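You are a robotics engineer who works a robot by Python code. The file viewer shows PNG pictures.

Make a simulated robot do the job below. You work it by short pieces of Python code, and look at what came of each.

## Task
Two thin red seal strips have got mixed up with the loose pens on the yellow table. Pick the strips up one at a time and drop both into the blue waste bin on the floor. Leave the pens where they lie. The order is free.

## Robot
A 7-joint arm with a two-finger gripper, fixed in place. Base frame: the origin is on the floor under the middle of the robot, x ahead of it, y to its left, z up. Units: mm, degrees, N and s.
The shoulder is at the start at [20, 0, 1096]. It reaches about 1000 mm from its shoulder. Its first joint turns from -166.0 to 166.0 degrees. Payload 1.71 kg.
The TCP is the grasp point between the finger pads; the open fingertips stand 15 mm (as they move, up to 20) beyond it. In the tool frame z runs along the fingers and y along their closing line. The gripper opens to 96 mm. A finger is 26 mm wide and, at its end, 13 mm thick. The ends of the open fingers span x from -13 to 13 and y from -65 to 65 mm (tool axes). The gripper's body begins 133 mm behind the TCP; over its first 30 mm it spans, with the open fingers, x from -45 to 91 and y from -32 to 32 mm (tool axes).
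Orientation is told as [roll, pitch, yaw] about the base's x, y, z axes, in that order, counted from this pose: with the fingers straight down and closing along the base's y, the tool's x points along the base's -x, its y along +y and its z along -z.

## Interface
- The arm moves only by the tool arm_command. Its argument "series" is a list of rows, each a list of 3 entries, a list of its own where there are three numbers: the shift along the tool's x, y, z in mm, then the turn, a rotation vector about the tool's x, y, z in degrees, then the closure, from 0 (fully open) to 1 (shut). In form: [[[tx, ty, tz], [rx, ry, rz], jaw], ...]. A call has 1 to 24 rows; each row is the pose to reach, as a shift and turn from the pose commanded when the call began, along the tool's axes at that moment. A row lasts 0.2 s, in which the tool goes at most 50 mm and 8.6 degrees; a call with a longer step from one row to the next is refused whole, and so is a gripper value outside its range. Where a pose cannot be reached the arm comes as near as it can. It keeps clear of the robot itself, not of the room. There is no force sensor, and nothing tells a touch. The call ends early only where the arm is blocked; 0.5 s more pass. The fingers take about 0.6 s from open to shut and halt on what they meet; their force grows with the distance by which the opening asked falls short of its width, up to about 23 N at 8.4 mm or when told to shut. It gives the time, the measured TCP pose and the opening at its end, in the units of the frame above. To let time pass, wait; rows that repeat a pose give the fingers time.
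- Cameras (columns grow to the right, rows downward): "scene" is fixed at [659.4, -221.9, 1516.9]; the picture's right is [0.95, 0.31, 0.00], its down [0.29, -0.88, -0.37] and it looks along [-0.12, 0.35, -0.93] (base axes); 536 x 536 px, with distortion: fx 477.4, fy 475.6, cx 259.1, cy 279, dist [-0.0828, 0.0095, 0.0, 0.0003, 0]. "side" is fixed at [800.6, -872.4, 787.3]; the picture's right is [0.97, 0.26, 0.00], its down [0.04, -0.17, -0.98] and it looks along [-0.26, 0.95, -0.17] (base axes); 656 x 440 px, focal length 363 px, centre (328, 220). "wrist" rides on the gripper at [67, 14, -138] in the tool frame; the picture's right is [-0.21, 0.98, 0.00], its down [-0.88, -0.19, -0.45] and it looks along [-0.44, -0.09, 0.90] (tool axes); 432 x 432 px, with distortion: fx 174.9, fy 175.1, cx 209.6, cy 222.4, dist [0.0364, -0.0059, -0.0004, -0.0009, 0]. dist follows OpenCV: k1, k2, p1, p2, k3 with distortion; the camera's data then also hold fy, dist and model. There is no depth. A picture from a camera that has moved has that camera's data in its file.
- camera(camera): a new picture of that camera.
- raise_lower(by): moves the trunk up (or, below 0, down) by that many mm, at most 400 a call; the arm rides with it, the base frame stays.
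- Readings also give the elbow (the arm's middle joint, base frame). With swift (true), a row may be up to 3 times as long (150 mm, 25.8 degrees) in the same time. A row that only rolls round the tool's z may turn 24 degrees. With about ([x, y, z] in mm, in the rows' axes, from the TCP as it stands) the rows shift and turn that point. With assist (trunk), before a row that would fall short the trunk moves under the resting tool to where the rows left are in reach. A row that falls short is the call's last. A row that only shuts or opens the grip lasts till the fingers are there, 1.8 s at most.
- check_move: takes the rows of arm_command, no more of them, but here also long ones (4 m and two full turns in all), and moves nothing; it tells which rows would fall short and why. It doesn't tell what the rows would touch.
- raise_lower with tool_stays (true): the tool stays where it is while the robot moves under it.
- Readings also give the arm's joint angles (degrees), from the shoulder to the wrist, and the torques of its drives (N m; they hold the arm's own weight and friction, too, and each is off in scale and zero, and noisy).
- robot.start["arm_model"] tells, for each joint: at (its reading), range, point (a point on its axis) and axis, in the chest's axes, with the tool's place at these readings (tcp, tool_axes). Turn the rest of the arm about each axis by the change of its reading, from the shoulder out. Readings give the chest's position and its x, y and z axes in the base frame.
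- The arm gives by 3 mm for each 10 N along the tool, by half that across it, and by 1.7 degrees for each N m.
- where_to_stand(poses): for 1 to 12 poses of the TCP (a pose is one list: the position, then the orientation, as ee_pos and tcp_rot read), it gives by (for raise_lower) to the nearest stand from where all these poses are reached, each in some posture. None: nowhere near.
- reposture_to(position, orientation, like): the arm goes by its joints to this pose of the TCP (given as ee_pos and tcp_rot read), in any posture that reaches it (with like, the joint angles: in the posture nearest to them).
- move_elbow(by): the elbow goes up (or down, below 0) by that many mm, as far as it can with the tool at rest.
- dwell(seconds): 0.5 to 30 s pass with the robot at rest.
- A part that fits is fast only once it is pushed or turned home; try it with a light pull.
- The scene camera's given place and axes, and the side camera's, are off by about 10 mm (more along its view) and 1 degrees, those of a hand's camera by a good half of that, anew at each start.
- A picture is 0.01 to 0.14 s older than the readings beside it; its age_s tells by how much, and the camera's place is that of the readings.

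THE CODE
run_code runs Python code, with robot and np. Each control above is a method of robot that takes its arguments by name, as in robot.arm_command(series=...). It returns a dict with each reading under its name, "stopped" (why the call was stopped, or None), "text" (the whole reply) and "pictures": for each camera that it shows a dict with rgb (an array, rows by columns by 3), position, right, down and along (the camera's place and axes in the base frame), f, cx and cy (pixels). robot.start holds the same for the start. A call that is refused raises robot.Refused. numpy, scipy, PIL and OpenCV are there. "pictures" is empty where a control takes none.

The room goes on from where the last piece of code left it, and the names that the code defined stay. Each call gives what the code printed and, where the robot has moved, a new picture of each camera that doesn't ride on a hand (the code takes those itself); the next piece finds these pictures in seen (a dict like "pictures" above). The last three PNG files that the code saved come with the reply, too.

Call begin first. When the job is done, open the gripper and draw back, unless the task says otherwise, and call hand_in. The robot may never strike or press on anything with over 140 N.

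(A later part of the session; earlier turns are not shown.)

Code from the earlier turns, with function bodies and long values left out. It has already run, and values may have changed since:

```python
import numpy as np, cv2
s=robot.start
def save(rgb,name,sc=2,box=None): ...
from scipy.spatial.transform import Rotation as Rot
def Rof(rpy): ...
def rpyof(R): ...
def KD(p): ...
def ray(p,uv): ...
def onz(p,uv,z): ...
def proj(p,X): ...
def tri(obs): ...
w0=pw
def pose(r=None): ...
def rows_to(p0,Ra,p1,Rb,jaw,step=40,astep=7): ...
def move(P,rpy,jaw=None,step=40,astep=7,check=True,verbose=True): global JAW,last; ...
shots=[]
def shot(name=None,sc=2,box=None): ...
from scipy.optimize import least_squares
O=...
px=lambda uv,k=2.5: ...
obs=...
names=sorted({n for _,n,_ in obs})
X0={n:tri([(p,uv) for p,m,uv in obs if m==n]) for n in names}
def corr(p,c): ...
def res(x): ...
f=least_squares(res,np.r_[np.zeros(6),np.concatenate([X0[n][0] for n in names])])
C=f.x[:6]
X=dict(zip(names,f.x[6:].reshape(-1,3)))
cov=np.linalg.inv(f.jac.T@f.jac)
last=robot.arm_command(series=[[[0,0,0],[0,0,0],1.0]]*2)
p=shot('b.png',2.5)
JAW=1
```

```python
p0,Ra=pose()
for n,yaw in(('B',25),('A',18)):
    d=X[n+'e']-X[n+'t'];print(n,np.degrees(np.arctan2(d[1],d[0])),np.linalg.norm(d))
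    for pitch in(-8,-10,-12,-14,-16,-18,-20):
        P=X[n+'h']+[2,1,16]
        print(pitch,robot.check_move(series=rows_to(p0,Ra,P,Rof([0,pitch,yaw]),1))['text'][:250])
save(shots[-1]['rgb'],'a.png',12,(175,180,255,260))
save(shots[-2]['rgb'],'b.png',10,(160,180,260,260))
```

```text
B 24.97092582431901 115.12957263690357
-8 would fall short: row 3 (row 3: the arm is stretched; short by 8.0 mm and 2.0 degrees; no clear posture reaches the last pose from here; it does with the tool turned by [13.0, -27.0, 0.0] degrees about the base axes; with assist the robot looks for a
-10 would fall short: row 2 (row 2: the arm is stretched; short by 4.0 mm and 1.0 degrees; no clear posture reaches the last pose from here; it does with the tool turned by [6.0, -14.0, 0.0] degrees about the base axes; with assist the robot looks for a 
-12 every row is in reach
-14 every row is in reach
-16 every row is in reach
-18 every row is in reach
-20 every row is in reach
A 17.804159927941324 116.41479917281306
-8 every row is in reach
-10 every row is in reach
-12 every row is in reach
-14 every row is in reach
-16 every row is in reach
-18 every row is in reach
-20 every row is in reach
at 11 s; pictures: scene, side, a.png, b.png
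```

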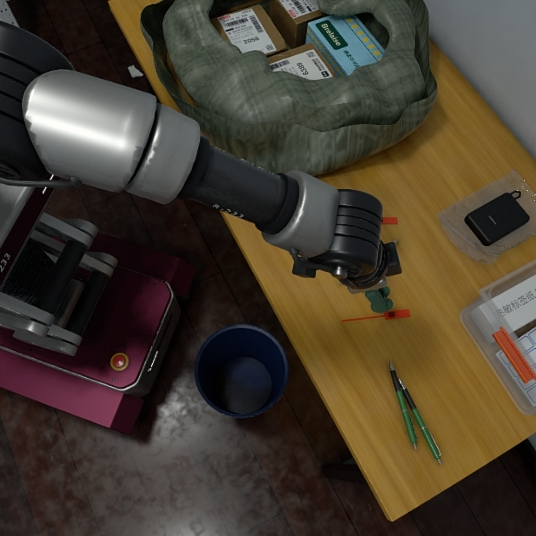

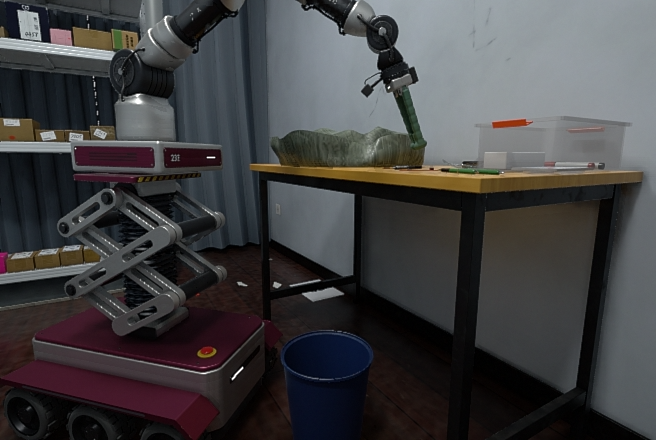

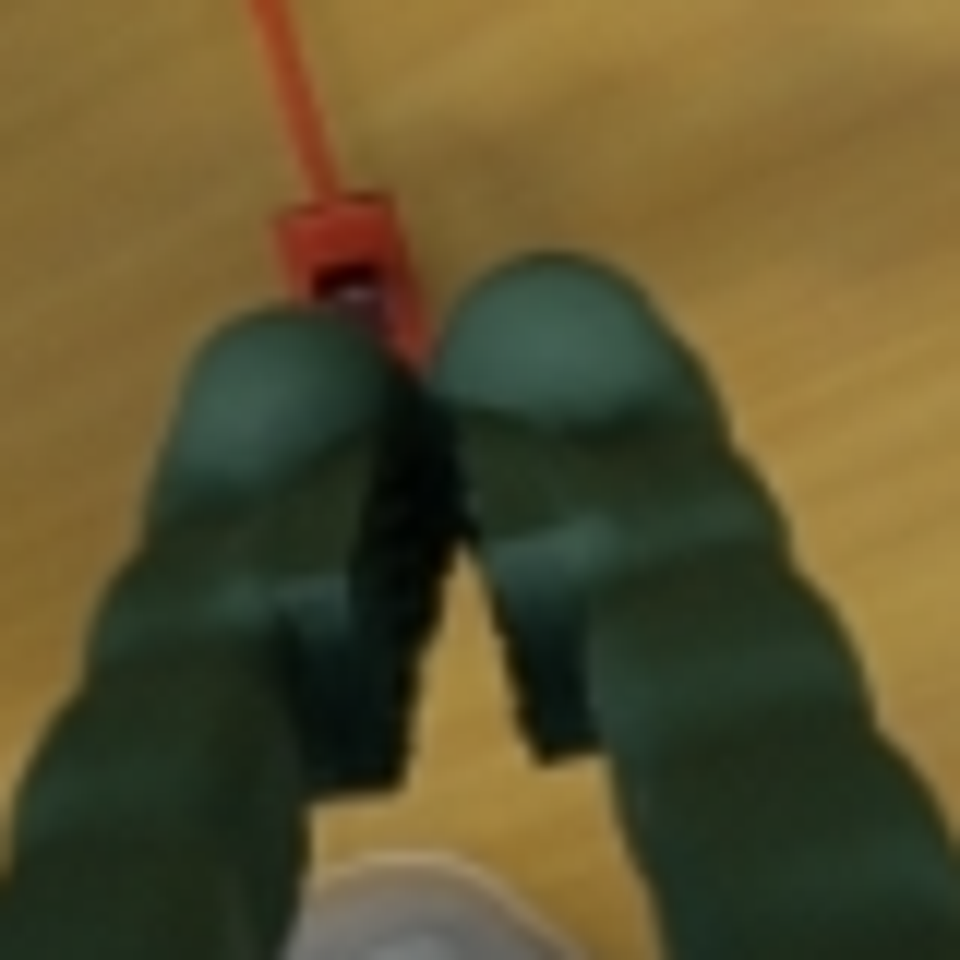

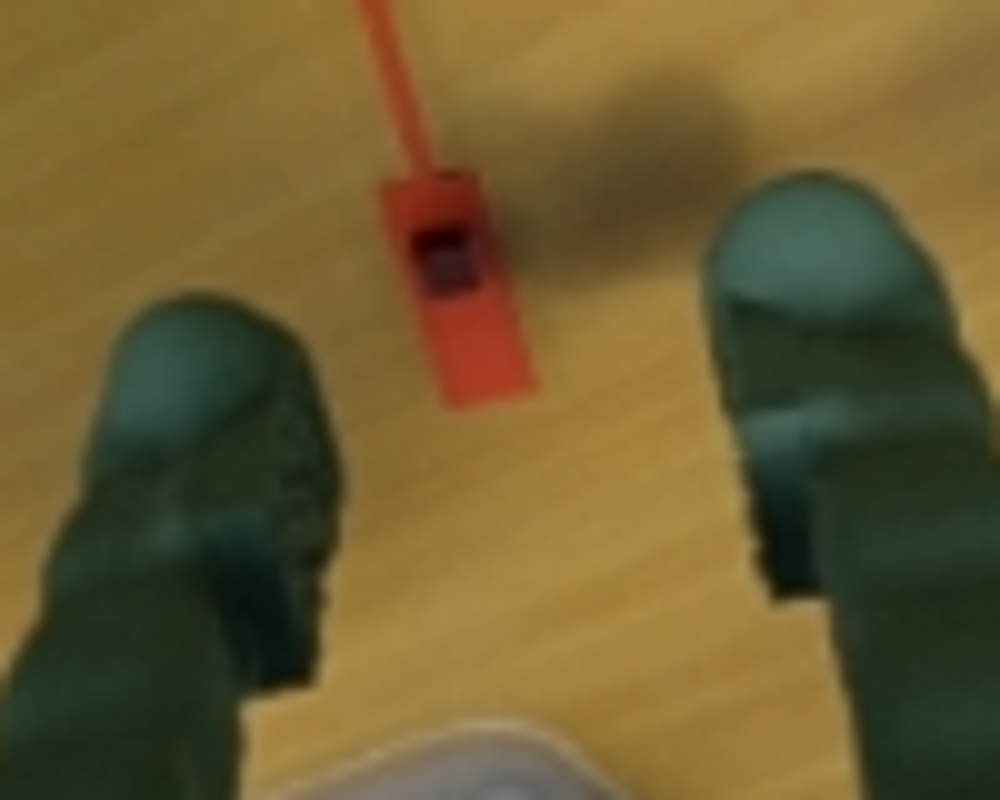

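```python
move((807,72.5,795),[0,-15,25],0.65)
p=shot('a.png',2.5)
save(p['rgb'],'b.png',10,(160,170,260,260))
save(robot.camera(camera='side')['pictures']['side']['rgb'],'c.png',10,(380,110,480,190))
print(proj(corr(p,C),[X['Bh'],X['Bt'],X['Be']])*2.5)
```

```text
check: every row is in reach
{'t': 12.3, 'stopped': None, 'ee_pos': [803.7, 75.4, 793.6], 'tcp_rot': [0.2, -14.8, 24.9], 'opening': 34.1, 'joint angles': [1.4, 65.0, 14.3, 46.1, -9.0, 55.0, -17.8], 'joint torques': [-0.08, -32.39, 1.66, -9.13, -0.18, -0.61, -0.21], 'elbow': [401.7, -0.8, 1134.3], 'chest position': [17.0, 0.2, 997.7]}
[[520.9 503.2]
 [464.1 276.1]
 [532.9 551.7]]
at 12 s; pictures: scene, side, a.png, b.png, c.png
```

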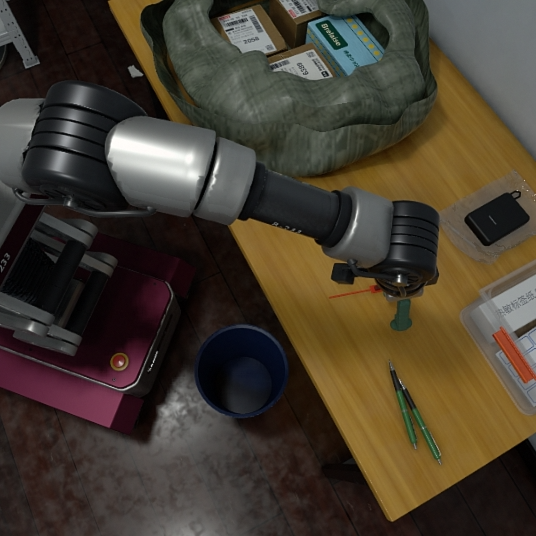

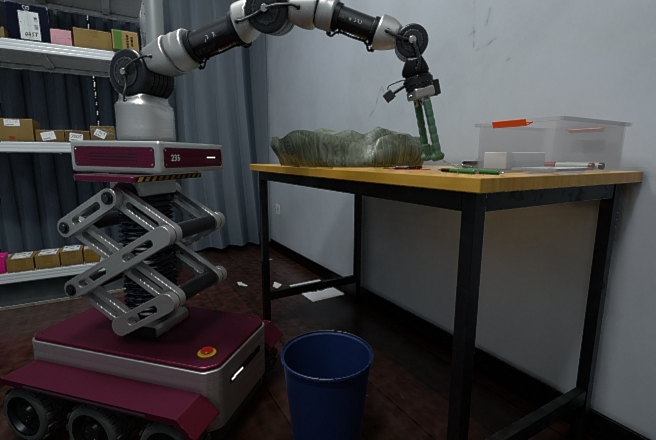

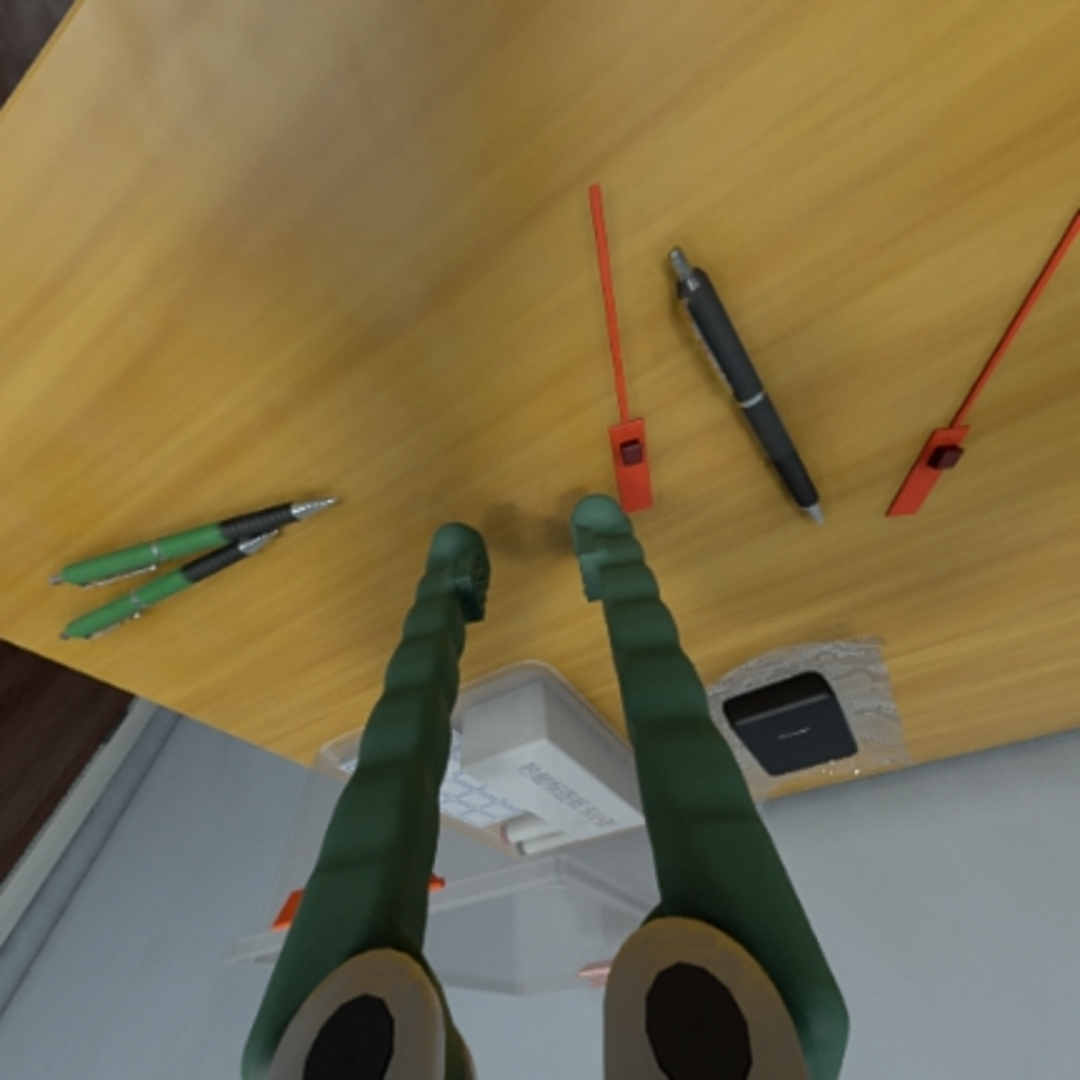

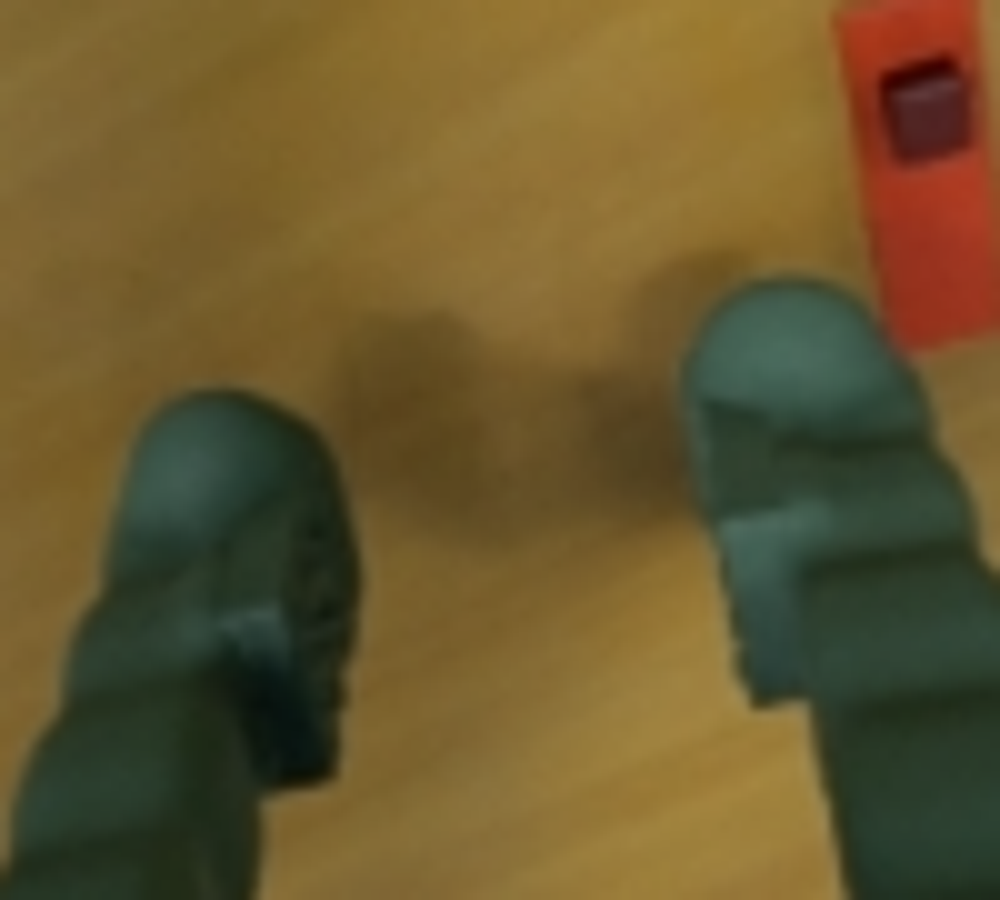

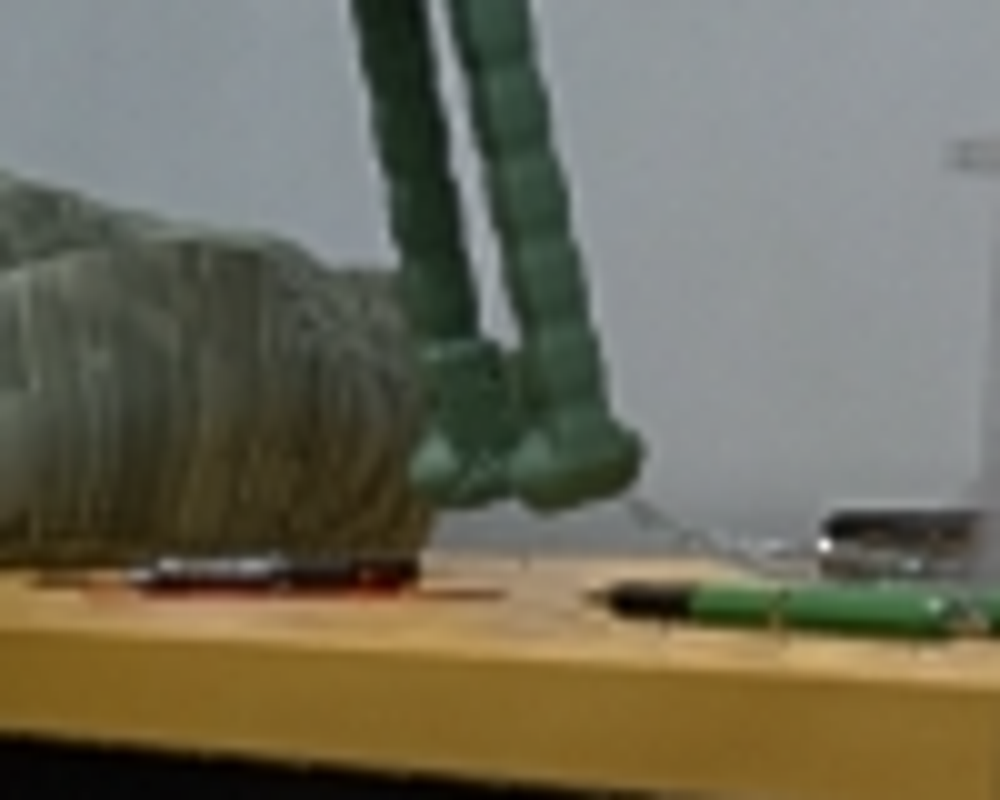

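```python
p1=shots[-1]
last=robot.dwell(seconds=1.5); print(last['text'])
p=shot('a.png',2.5)
print('diff',np.abs(p['rgb'].astype(int)-p1['rgb']).max())
q=corr(p,C)
for n,uv,z in[('Bt',(594,185),752.5),('Bh',(631,453),757.3),('Be',(637,510),752.5),('pb',(674,248),755),('pt',(822,524),756.4),('Ah',(947,457),757),('Ae',(901,515),753),('gt',(340,499),753.4)]:
    print(n,onz(q,px(uv),z),X[n])
save(robot.camera(camera='scene')['pictures']['scene']['rgb'],'b.png',5,(300,200,480,380))
```

```text
t: 13.8
ee_pos: [804.2, 75.0, 793.8]
tcp_rot: [0.2, -14.7, 25.1]
opening: 34.1
joint angles: [1.3, 65.2, 14.3, 45.5, -8.9, 55.5, -17.8]
joint torques: [-0.54, -32.3, 2.04, -8.49, -0.16, -0.69, -0.25]
elbow: [398.7, 1.1, 1132.8]
trunk travel left (down, up): [-75.0, 311.0]
chest position: [16.8, -0.0, 997.7]
chest axes: [[0.9999, -0.0001, -0.0168], [0.0001, 1.0, 0.0], [0.0168, 0.0, 0.9999]]
diff 105
Bt [703.3  69.5 752.5] [732.   36.5 752.2]
Bh [776.  110.4 757.3] [807.1  72.  757.3]
Be [804.3 126.4 752.5] [836.4  85.1 752.8]
pb [711.2  97.6 755. ] [710.9  97.7 754.9]
pt [792.5 213.3 756.4] [790.2 212.  756.4]
Ah [751.8 240.9 757. ] [750.2 239.8 756.8]
Ae [782.5 250.7 753. ] [781.1 249.6 753. ]
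gt [824.   -2.6 753.4] [824.9  -5.7 753.4]
at 14 s; pictures: scene, side, a.png, b.png
```

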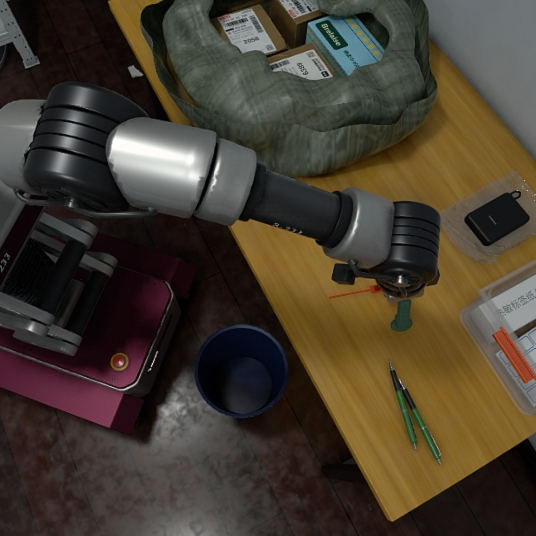

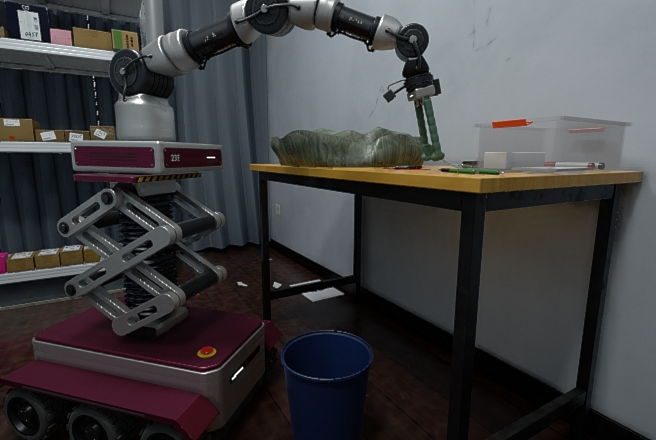

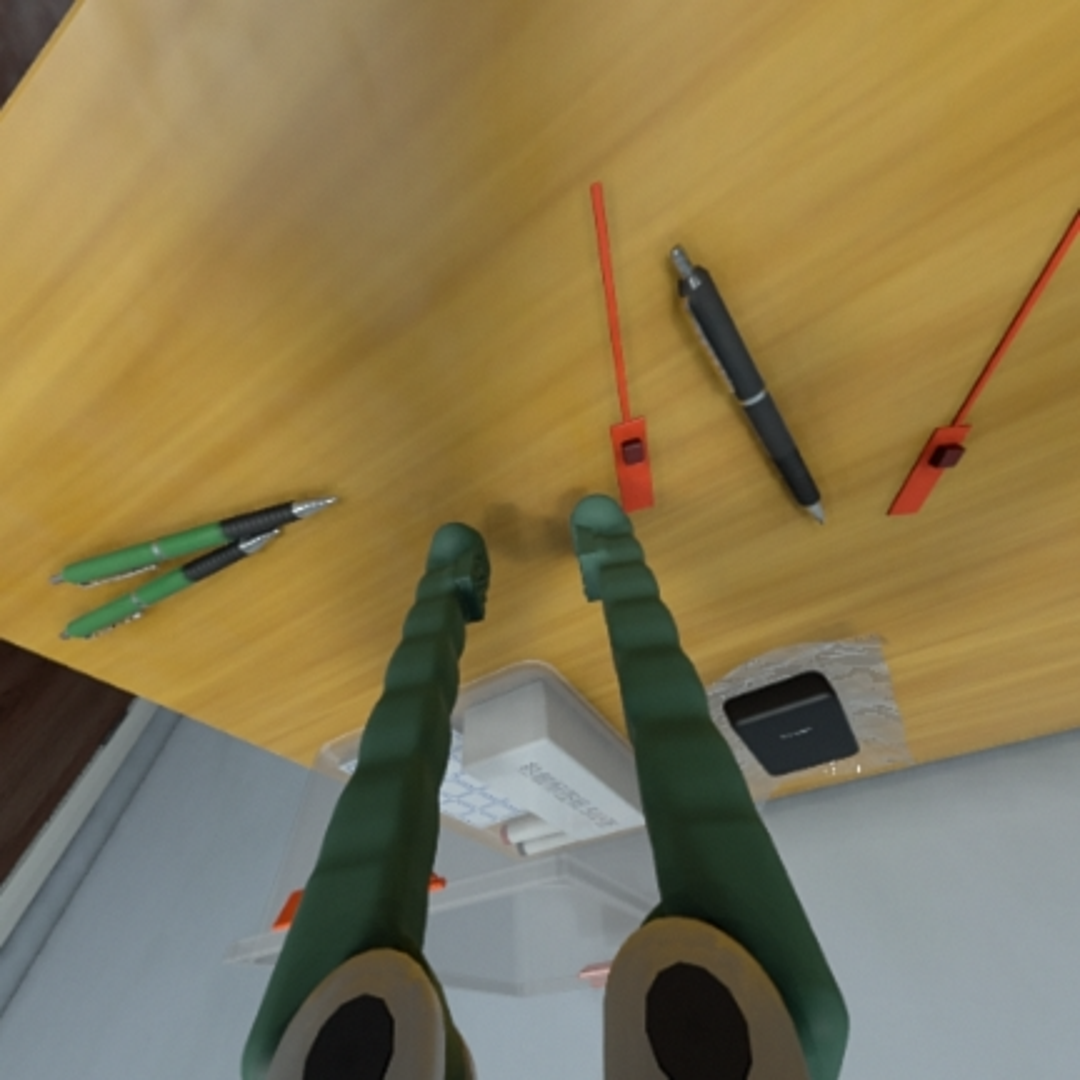

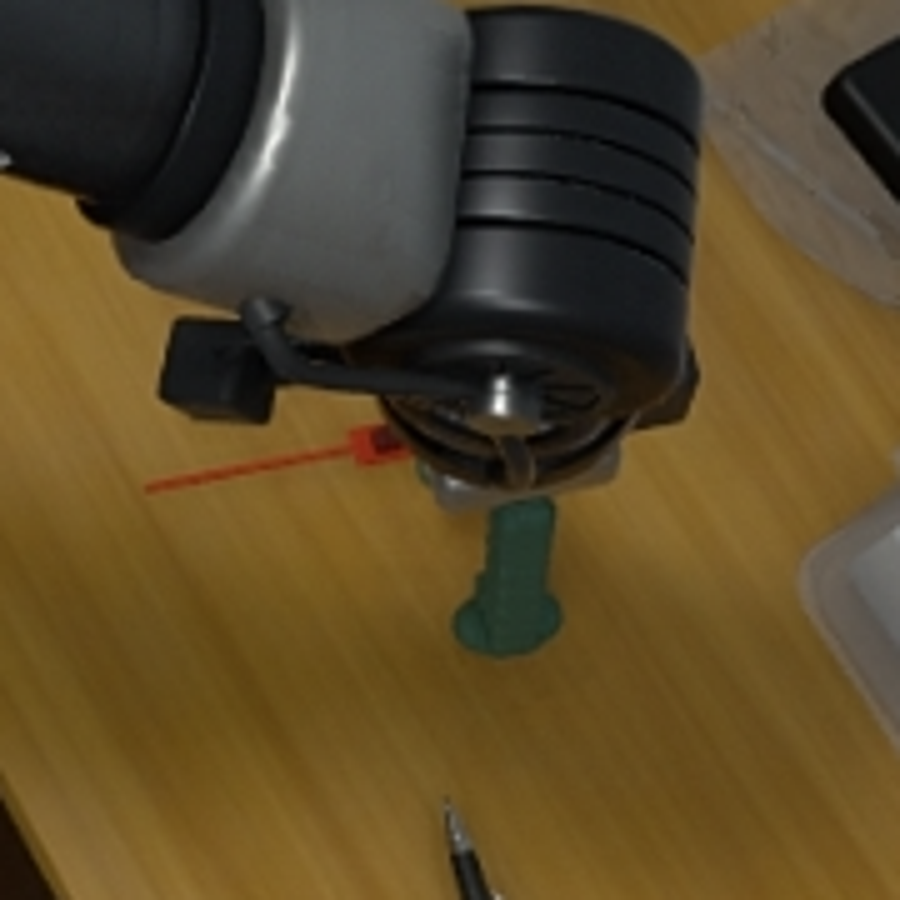

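```python
move((776,110.5,797),[0,-11,29.4],0.72,step=15)
p=shot('a.png',2.5)
save(p['rgb'],'b.png',10,(160,160,260,260))
q=corr(p,C)
print(proj(q,[[776,110.4,757.3]])*2.5)
```

```text
check: every row is in reach
{'t': 15.1, 'stopped': None, 'ee_pos': [777.7, 108.7, 795.8], 'tcp_rot': [-0.3, -10.9, 29.5], 'opening': 26.8, 'joint angles': [-1.7, 62.7, 13.9, 50.0, -10.1, 57.0, -17.9], 'joint torques': [-0.38, -30.52, 2.84, -8.14, 0.01, -0.51, -0.27], 'elbow': [395.6, 20.2, 1151.6], 'chest position': [16.8, -0.1, 997.7]}
[[533.5 502. ]]
at 15 s; pictures: scene, side, a.png, b.png
```

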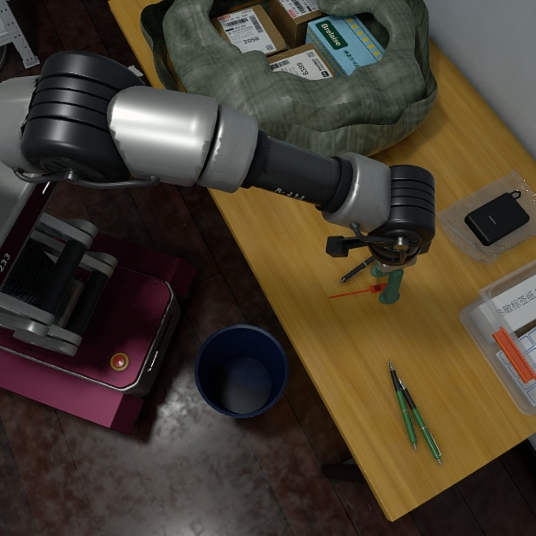

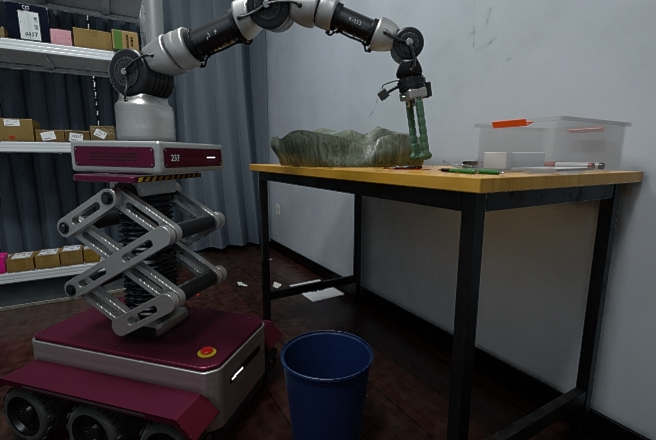

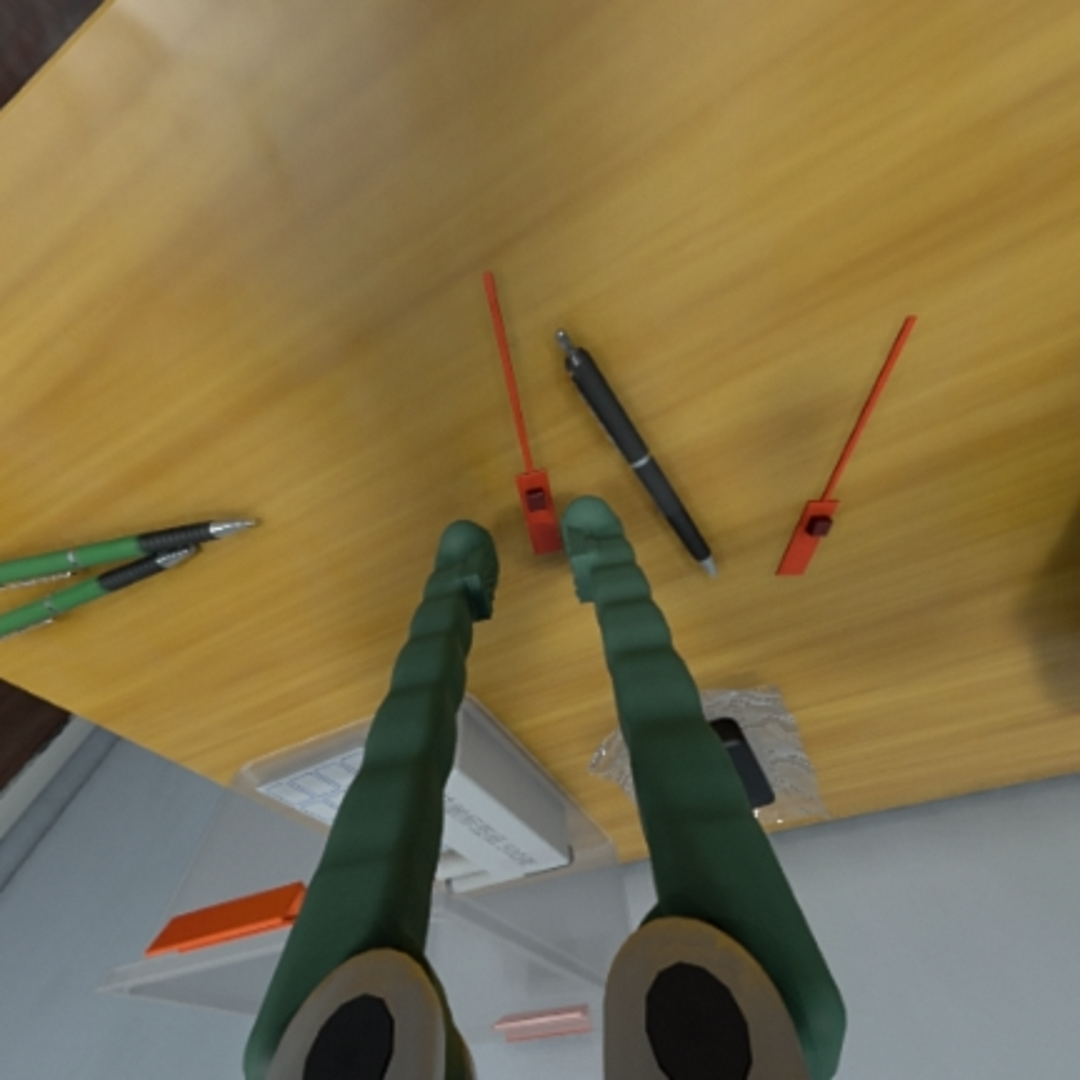

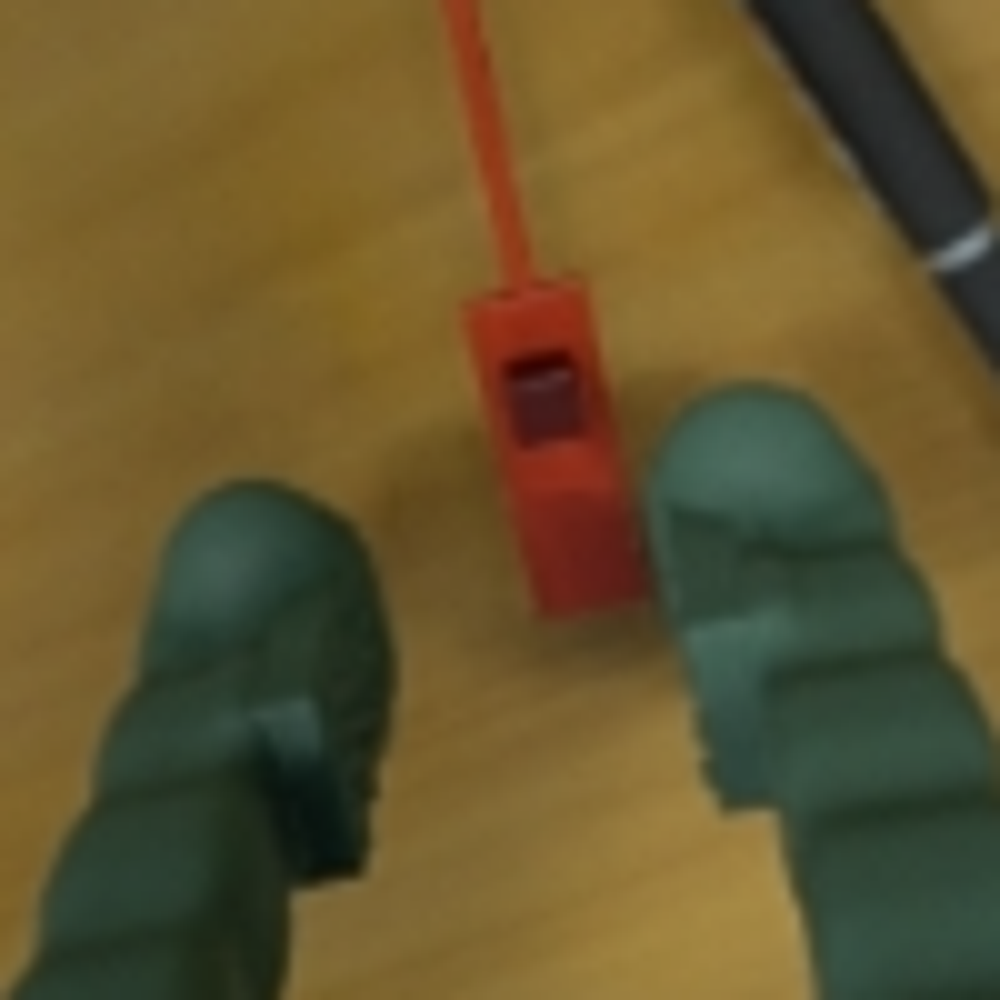

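```python
def rel(dw,jaw=None,n=1,drpy=None,hold=0,pr=True):
    global last,JAW
    if jaw is not None: JAW=jaw
    p0,Ra=pose(); d=Ra.T@np.array(dw,float)
    rv=np.zeros(3) if drpy is None else np.array(drpy,float)
    rows=[[(d*i/n).tolist(),(rv*i/n).tolist(),float(JAW)] for i in range(1,n+1)]
    rows+= [rows[-1]]*hold
    last=robot.arm_command(series=rows)
    if pr: print(last['t'],last['stopped'],last['ee_pos'],last['tcp_rot'],last['opening'],last['joint torques'])
    return last
Rt=pose()[1]
rel(Rt[:,1]*3.3+[0,0,-13],n=2,hold=1)
p=shot()
save(p['rgb'],'a.png',10,(160,160,260,260))
for i in range(3):
    rel([0,0,-2],hold=1)
p=shot()
save(p['rgb'],'b.png',10,(160,160,260,260))
save(robot.camera(camera='side')['pictures']['side']['rgb'],'c.png',12,(380,125,460,185))
```

```text
15.9 None [774.7, 114.3, 783.8] [-0.3, -10.9, 29.5] 26.8 [0.31, -31.38, 2.24, -8.6, -0.18, -0.51, -0.28]
16.3 None [775.9, 113.6, 780.5] [-0.2, -10.9, 29.5] 26.8 [-0.56, -31.41, 2.05, -7.64, -0.12, -0.7, -0.28]
17.1 None [775.0, 112.1, 778.9] [-0.2, -10.9, 29.5] 26.8 [-0.31, -31.55, 2.01, -8.49, -0.1, -0.55, -0.24]
17.7 None [775.9, 113.8, 777.5] [-0.2, -10.9, 29.5] 26.8 [-0.81, -31.46, 2.38, -7.59, -0.12, -0.52, -0.26]
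at 18 s; pictures: scene, side, a.png, b.png, c.png
```

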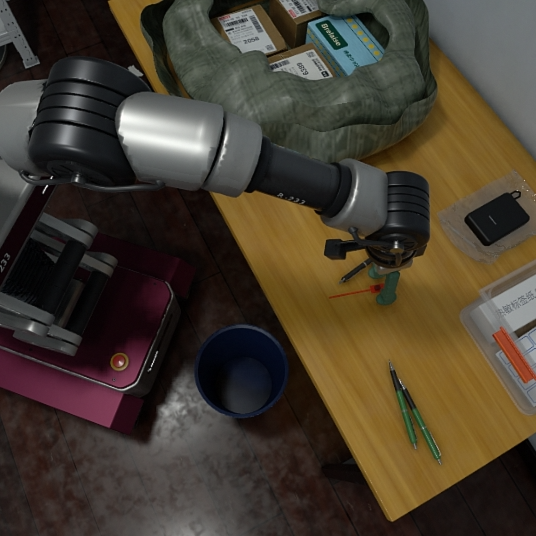

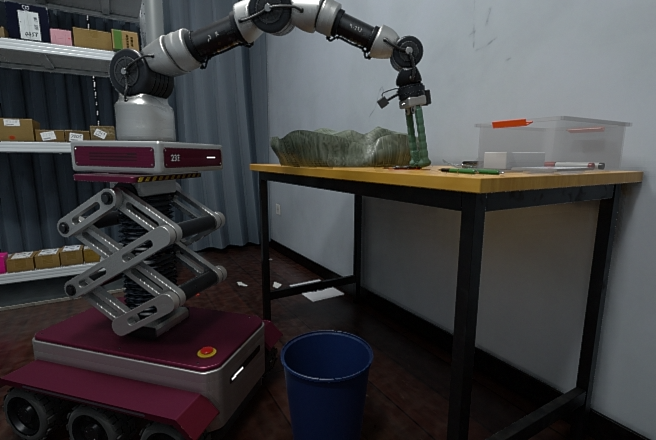

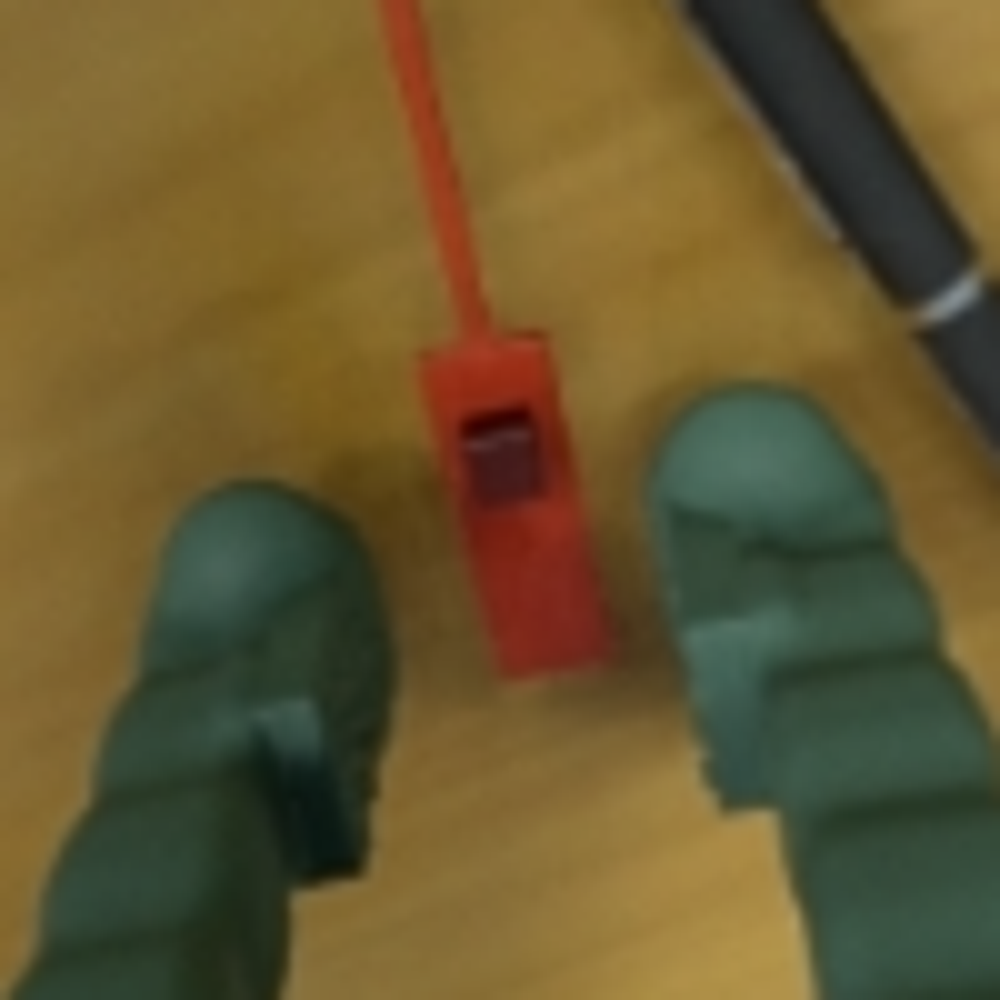

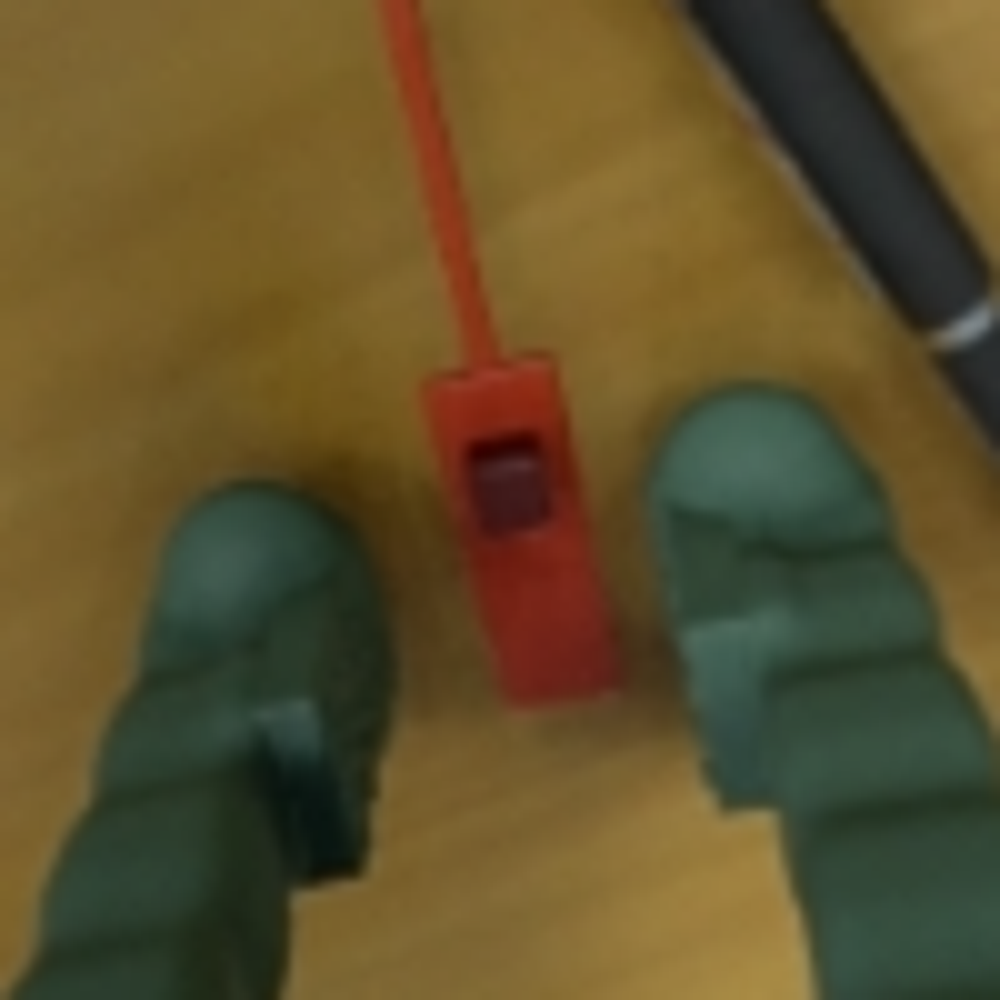

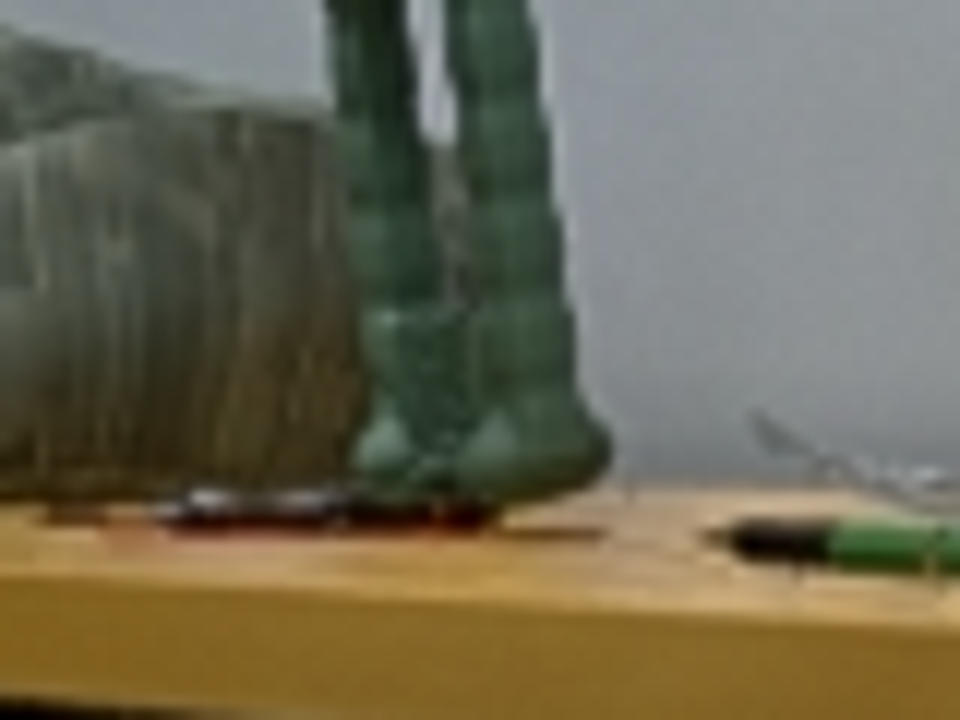

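```python
def probe(nmax=8,st=1.5,thr=2.2):
    base=last['joint torques'][1]
    for i in range(nmax):
        rel([0,0,-st],hold=1)
        if last['joint torques'][1]-base>thr or last['stopped']: return True
    return False
print(probe(7))
p=shot()
save(p['rgb'],'b.png',10,(160,160,260,260))
save(robot.camera(camera='side')['pictures']['side']['rgb'],'c.png',12,(380,125,460,185))
```

```text
18.2 None [775.5, 112.1, 777.1] [-0.2, -10.9, 29.5] 26.8 [-0.41, -32.8, 2.31, -8.38, -0.14, -0.58, -0.2]
18.7 None [773.9, 113.1, 775.1] [-0.2, -10.9, 29.5] 26.8 [-0.71, -31.68, 1.57, -7.73, -0.1, -0.68, -0.2]
19.2 None [773.6, 113.1, 772.4] [-0.2, -10.9, 29.5] 26.8 [-0.26, -31.14, 1.58, -7.39, -0.16, -0.67, -0.19]
19.9 None [775.0, 111.9, 770.8] [-0.2, -10.9, 29.5] 26.8 [-0.64, -32.28, 2.59, -7.56, -0.11, -0.71, -0.26]
20.3 None [774.7, 112.8, 771.7] [-0.3, -10.9, 29.5] 26.8 [-1.22, -30.05, 2.61, -7.67, 0.02, -0.43, -0.26]
20.8 None [774.7, 112.8, 771.6] [-0.2, -11.0, 29.5] 26.8 [-0.75, -28.51, 2.33, -6.44, 0.04, -0.29, -0.23]
True
at 21 s; pictures: scene, side, b.png, c.png
```

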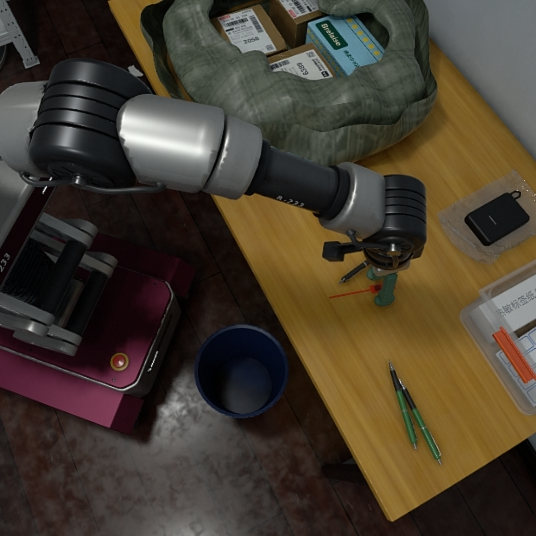

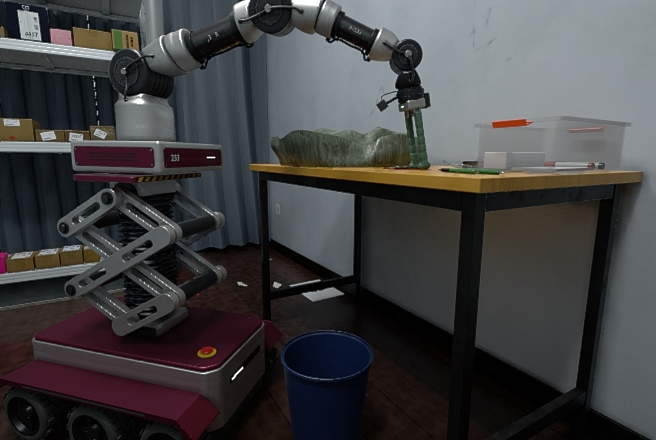

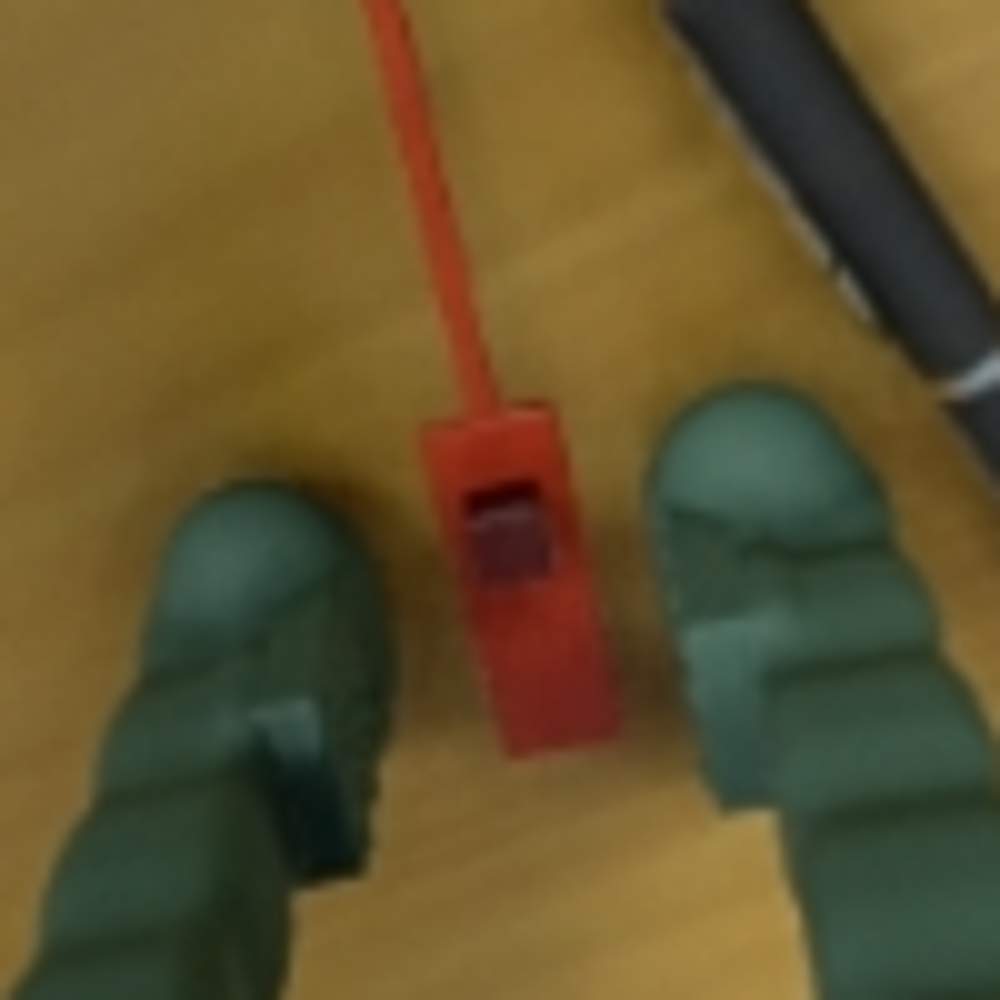

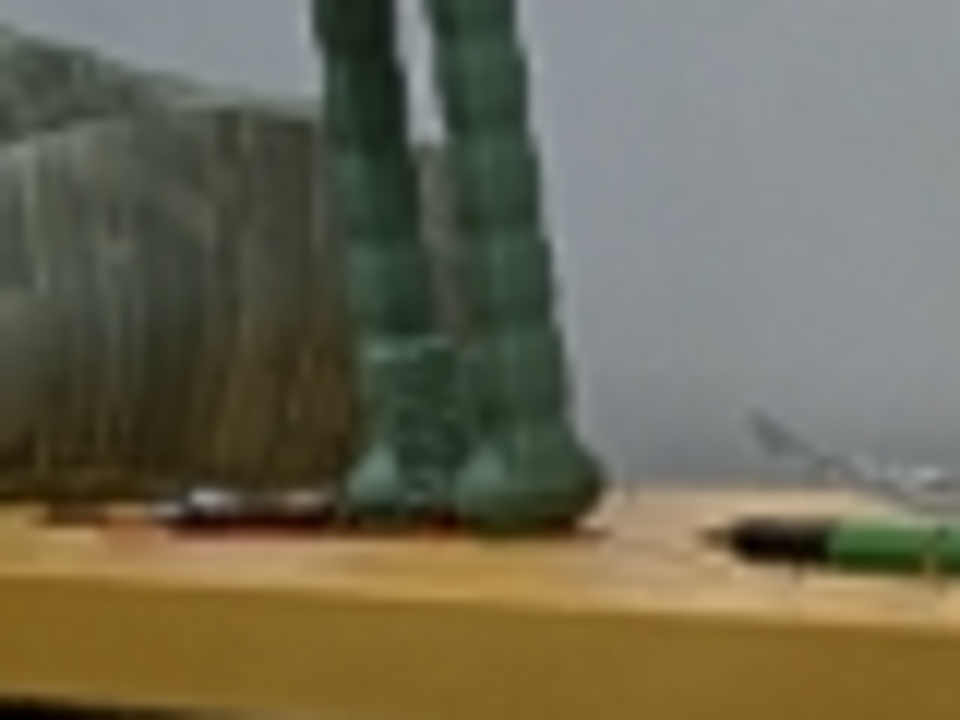

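```python
rel([0,0,2.0],hold=1)
last=robot.arm_command(series=[[[0,0,0],[0,0,0],j] for j in (0.78,0.83,0.88,0.93,0.97,1,1,1)]);JAW=1
print(last['ee_pos'],last['opening'],last['joint torques'])
p=shot()
save(p['rgb'],'b.png',10,(160,160,260,260))
save(robot.camera(camera='side')['pictures']['side']['rgb'],'c.png',12,(380,125,460,185))
```

```text
21.3 None [774.6, 112.8, 771.7] [-0.2, -10.9, 29.5] 26.8 [-1.07, -31.41, 1.68, -7.24, -0.11, -0.31, -0.25]
[774.7, 112.6, 771.6] 8.1 [-0.38, -31.98, 2.37, -8.14, -0.12, -0.58, -0.21]
at 24 s; pictures: scene, side, b.png, c.png
```

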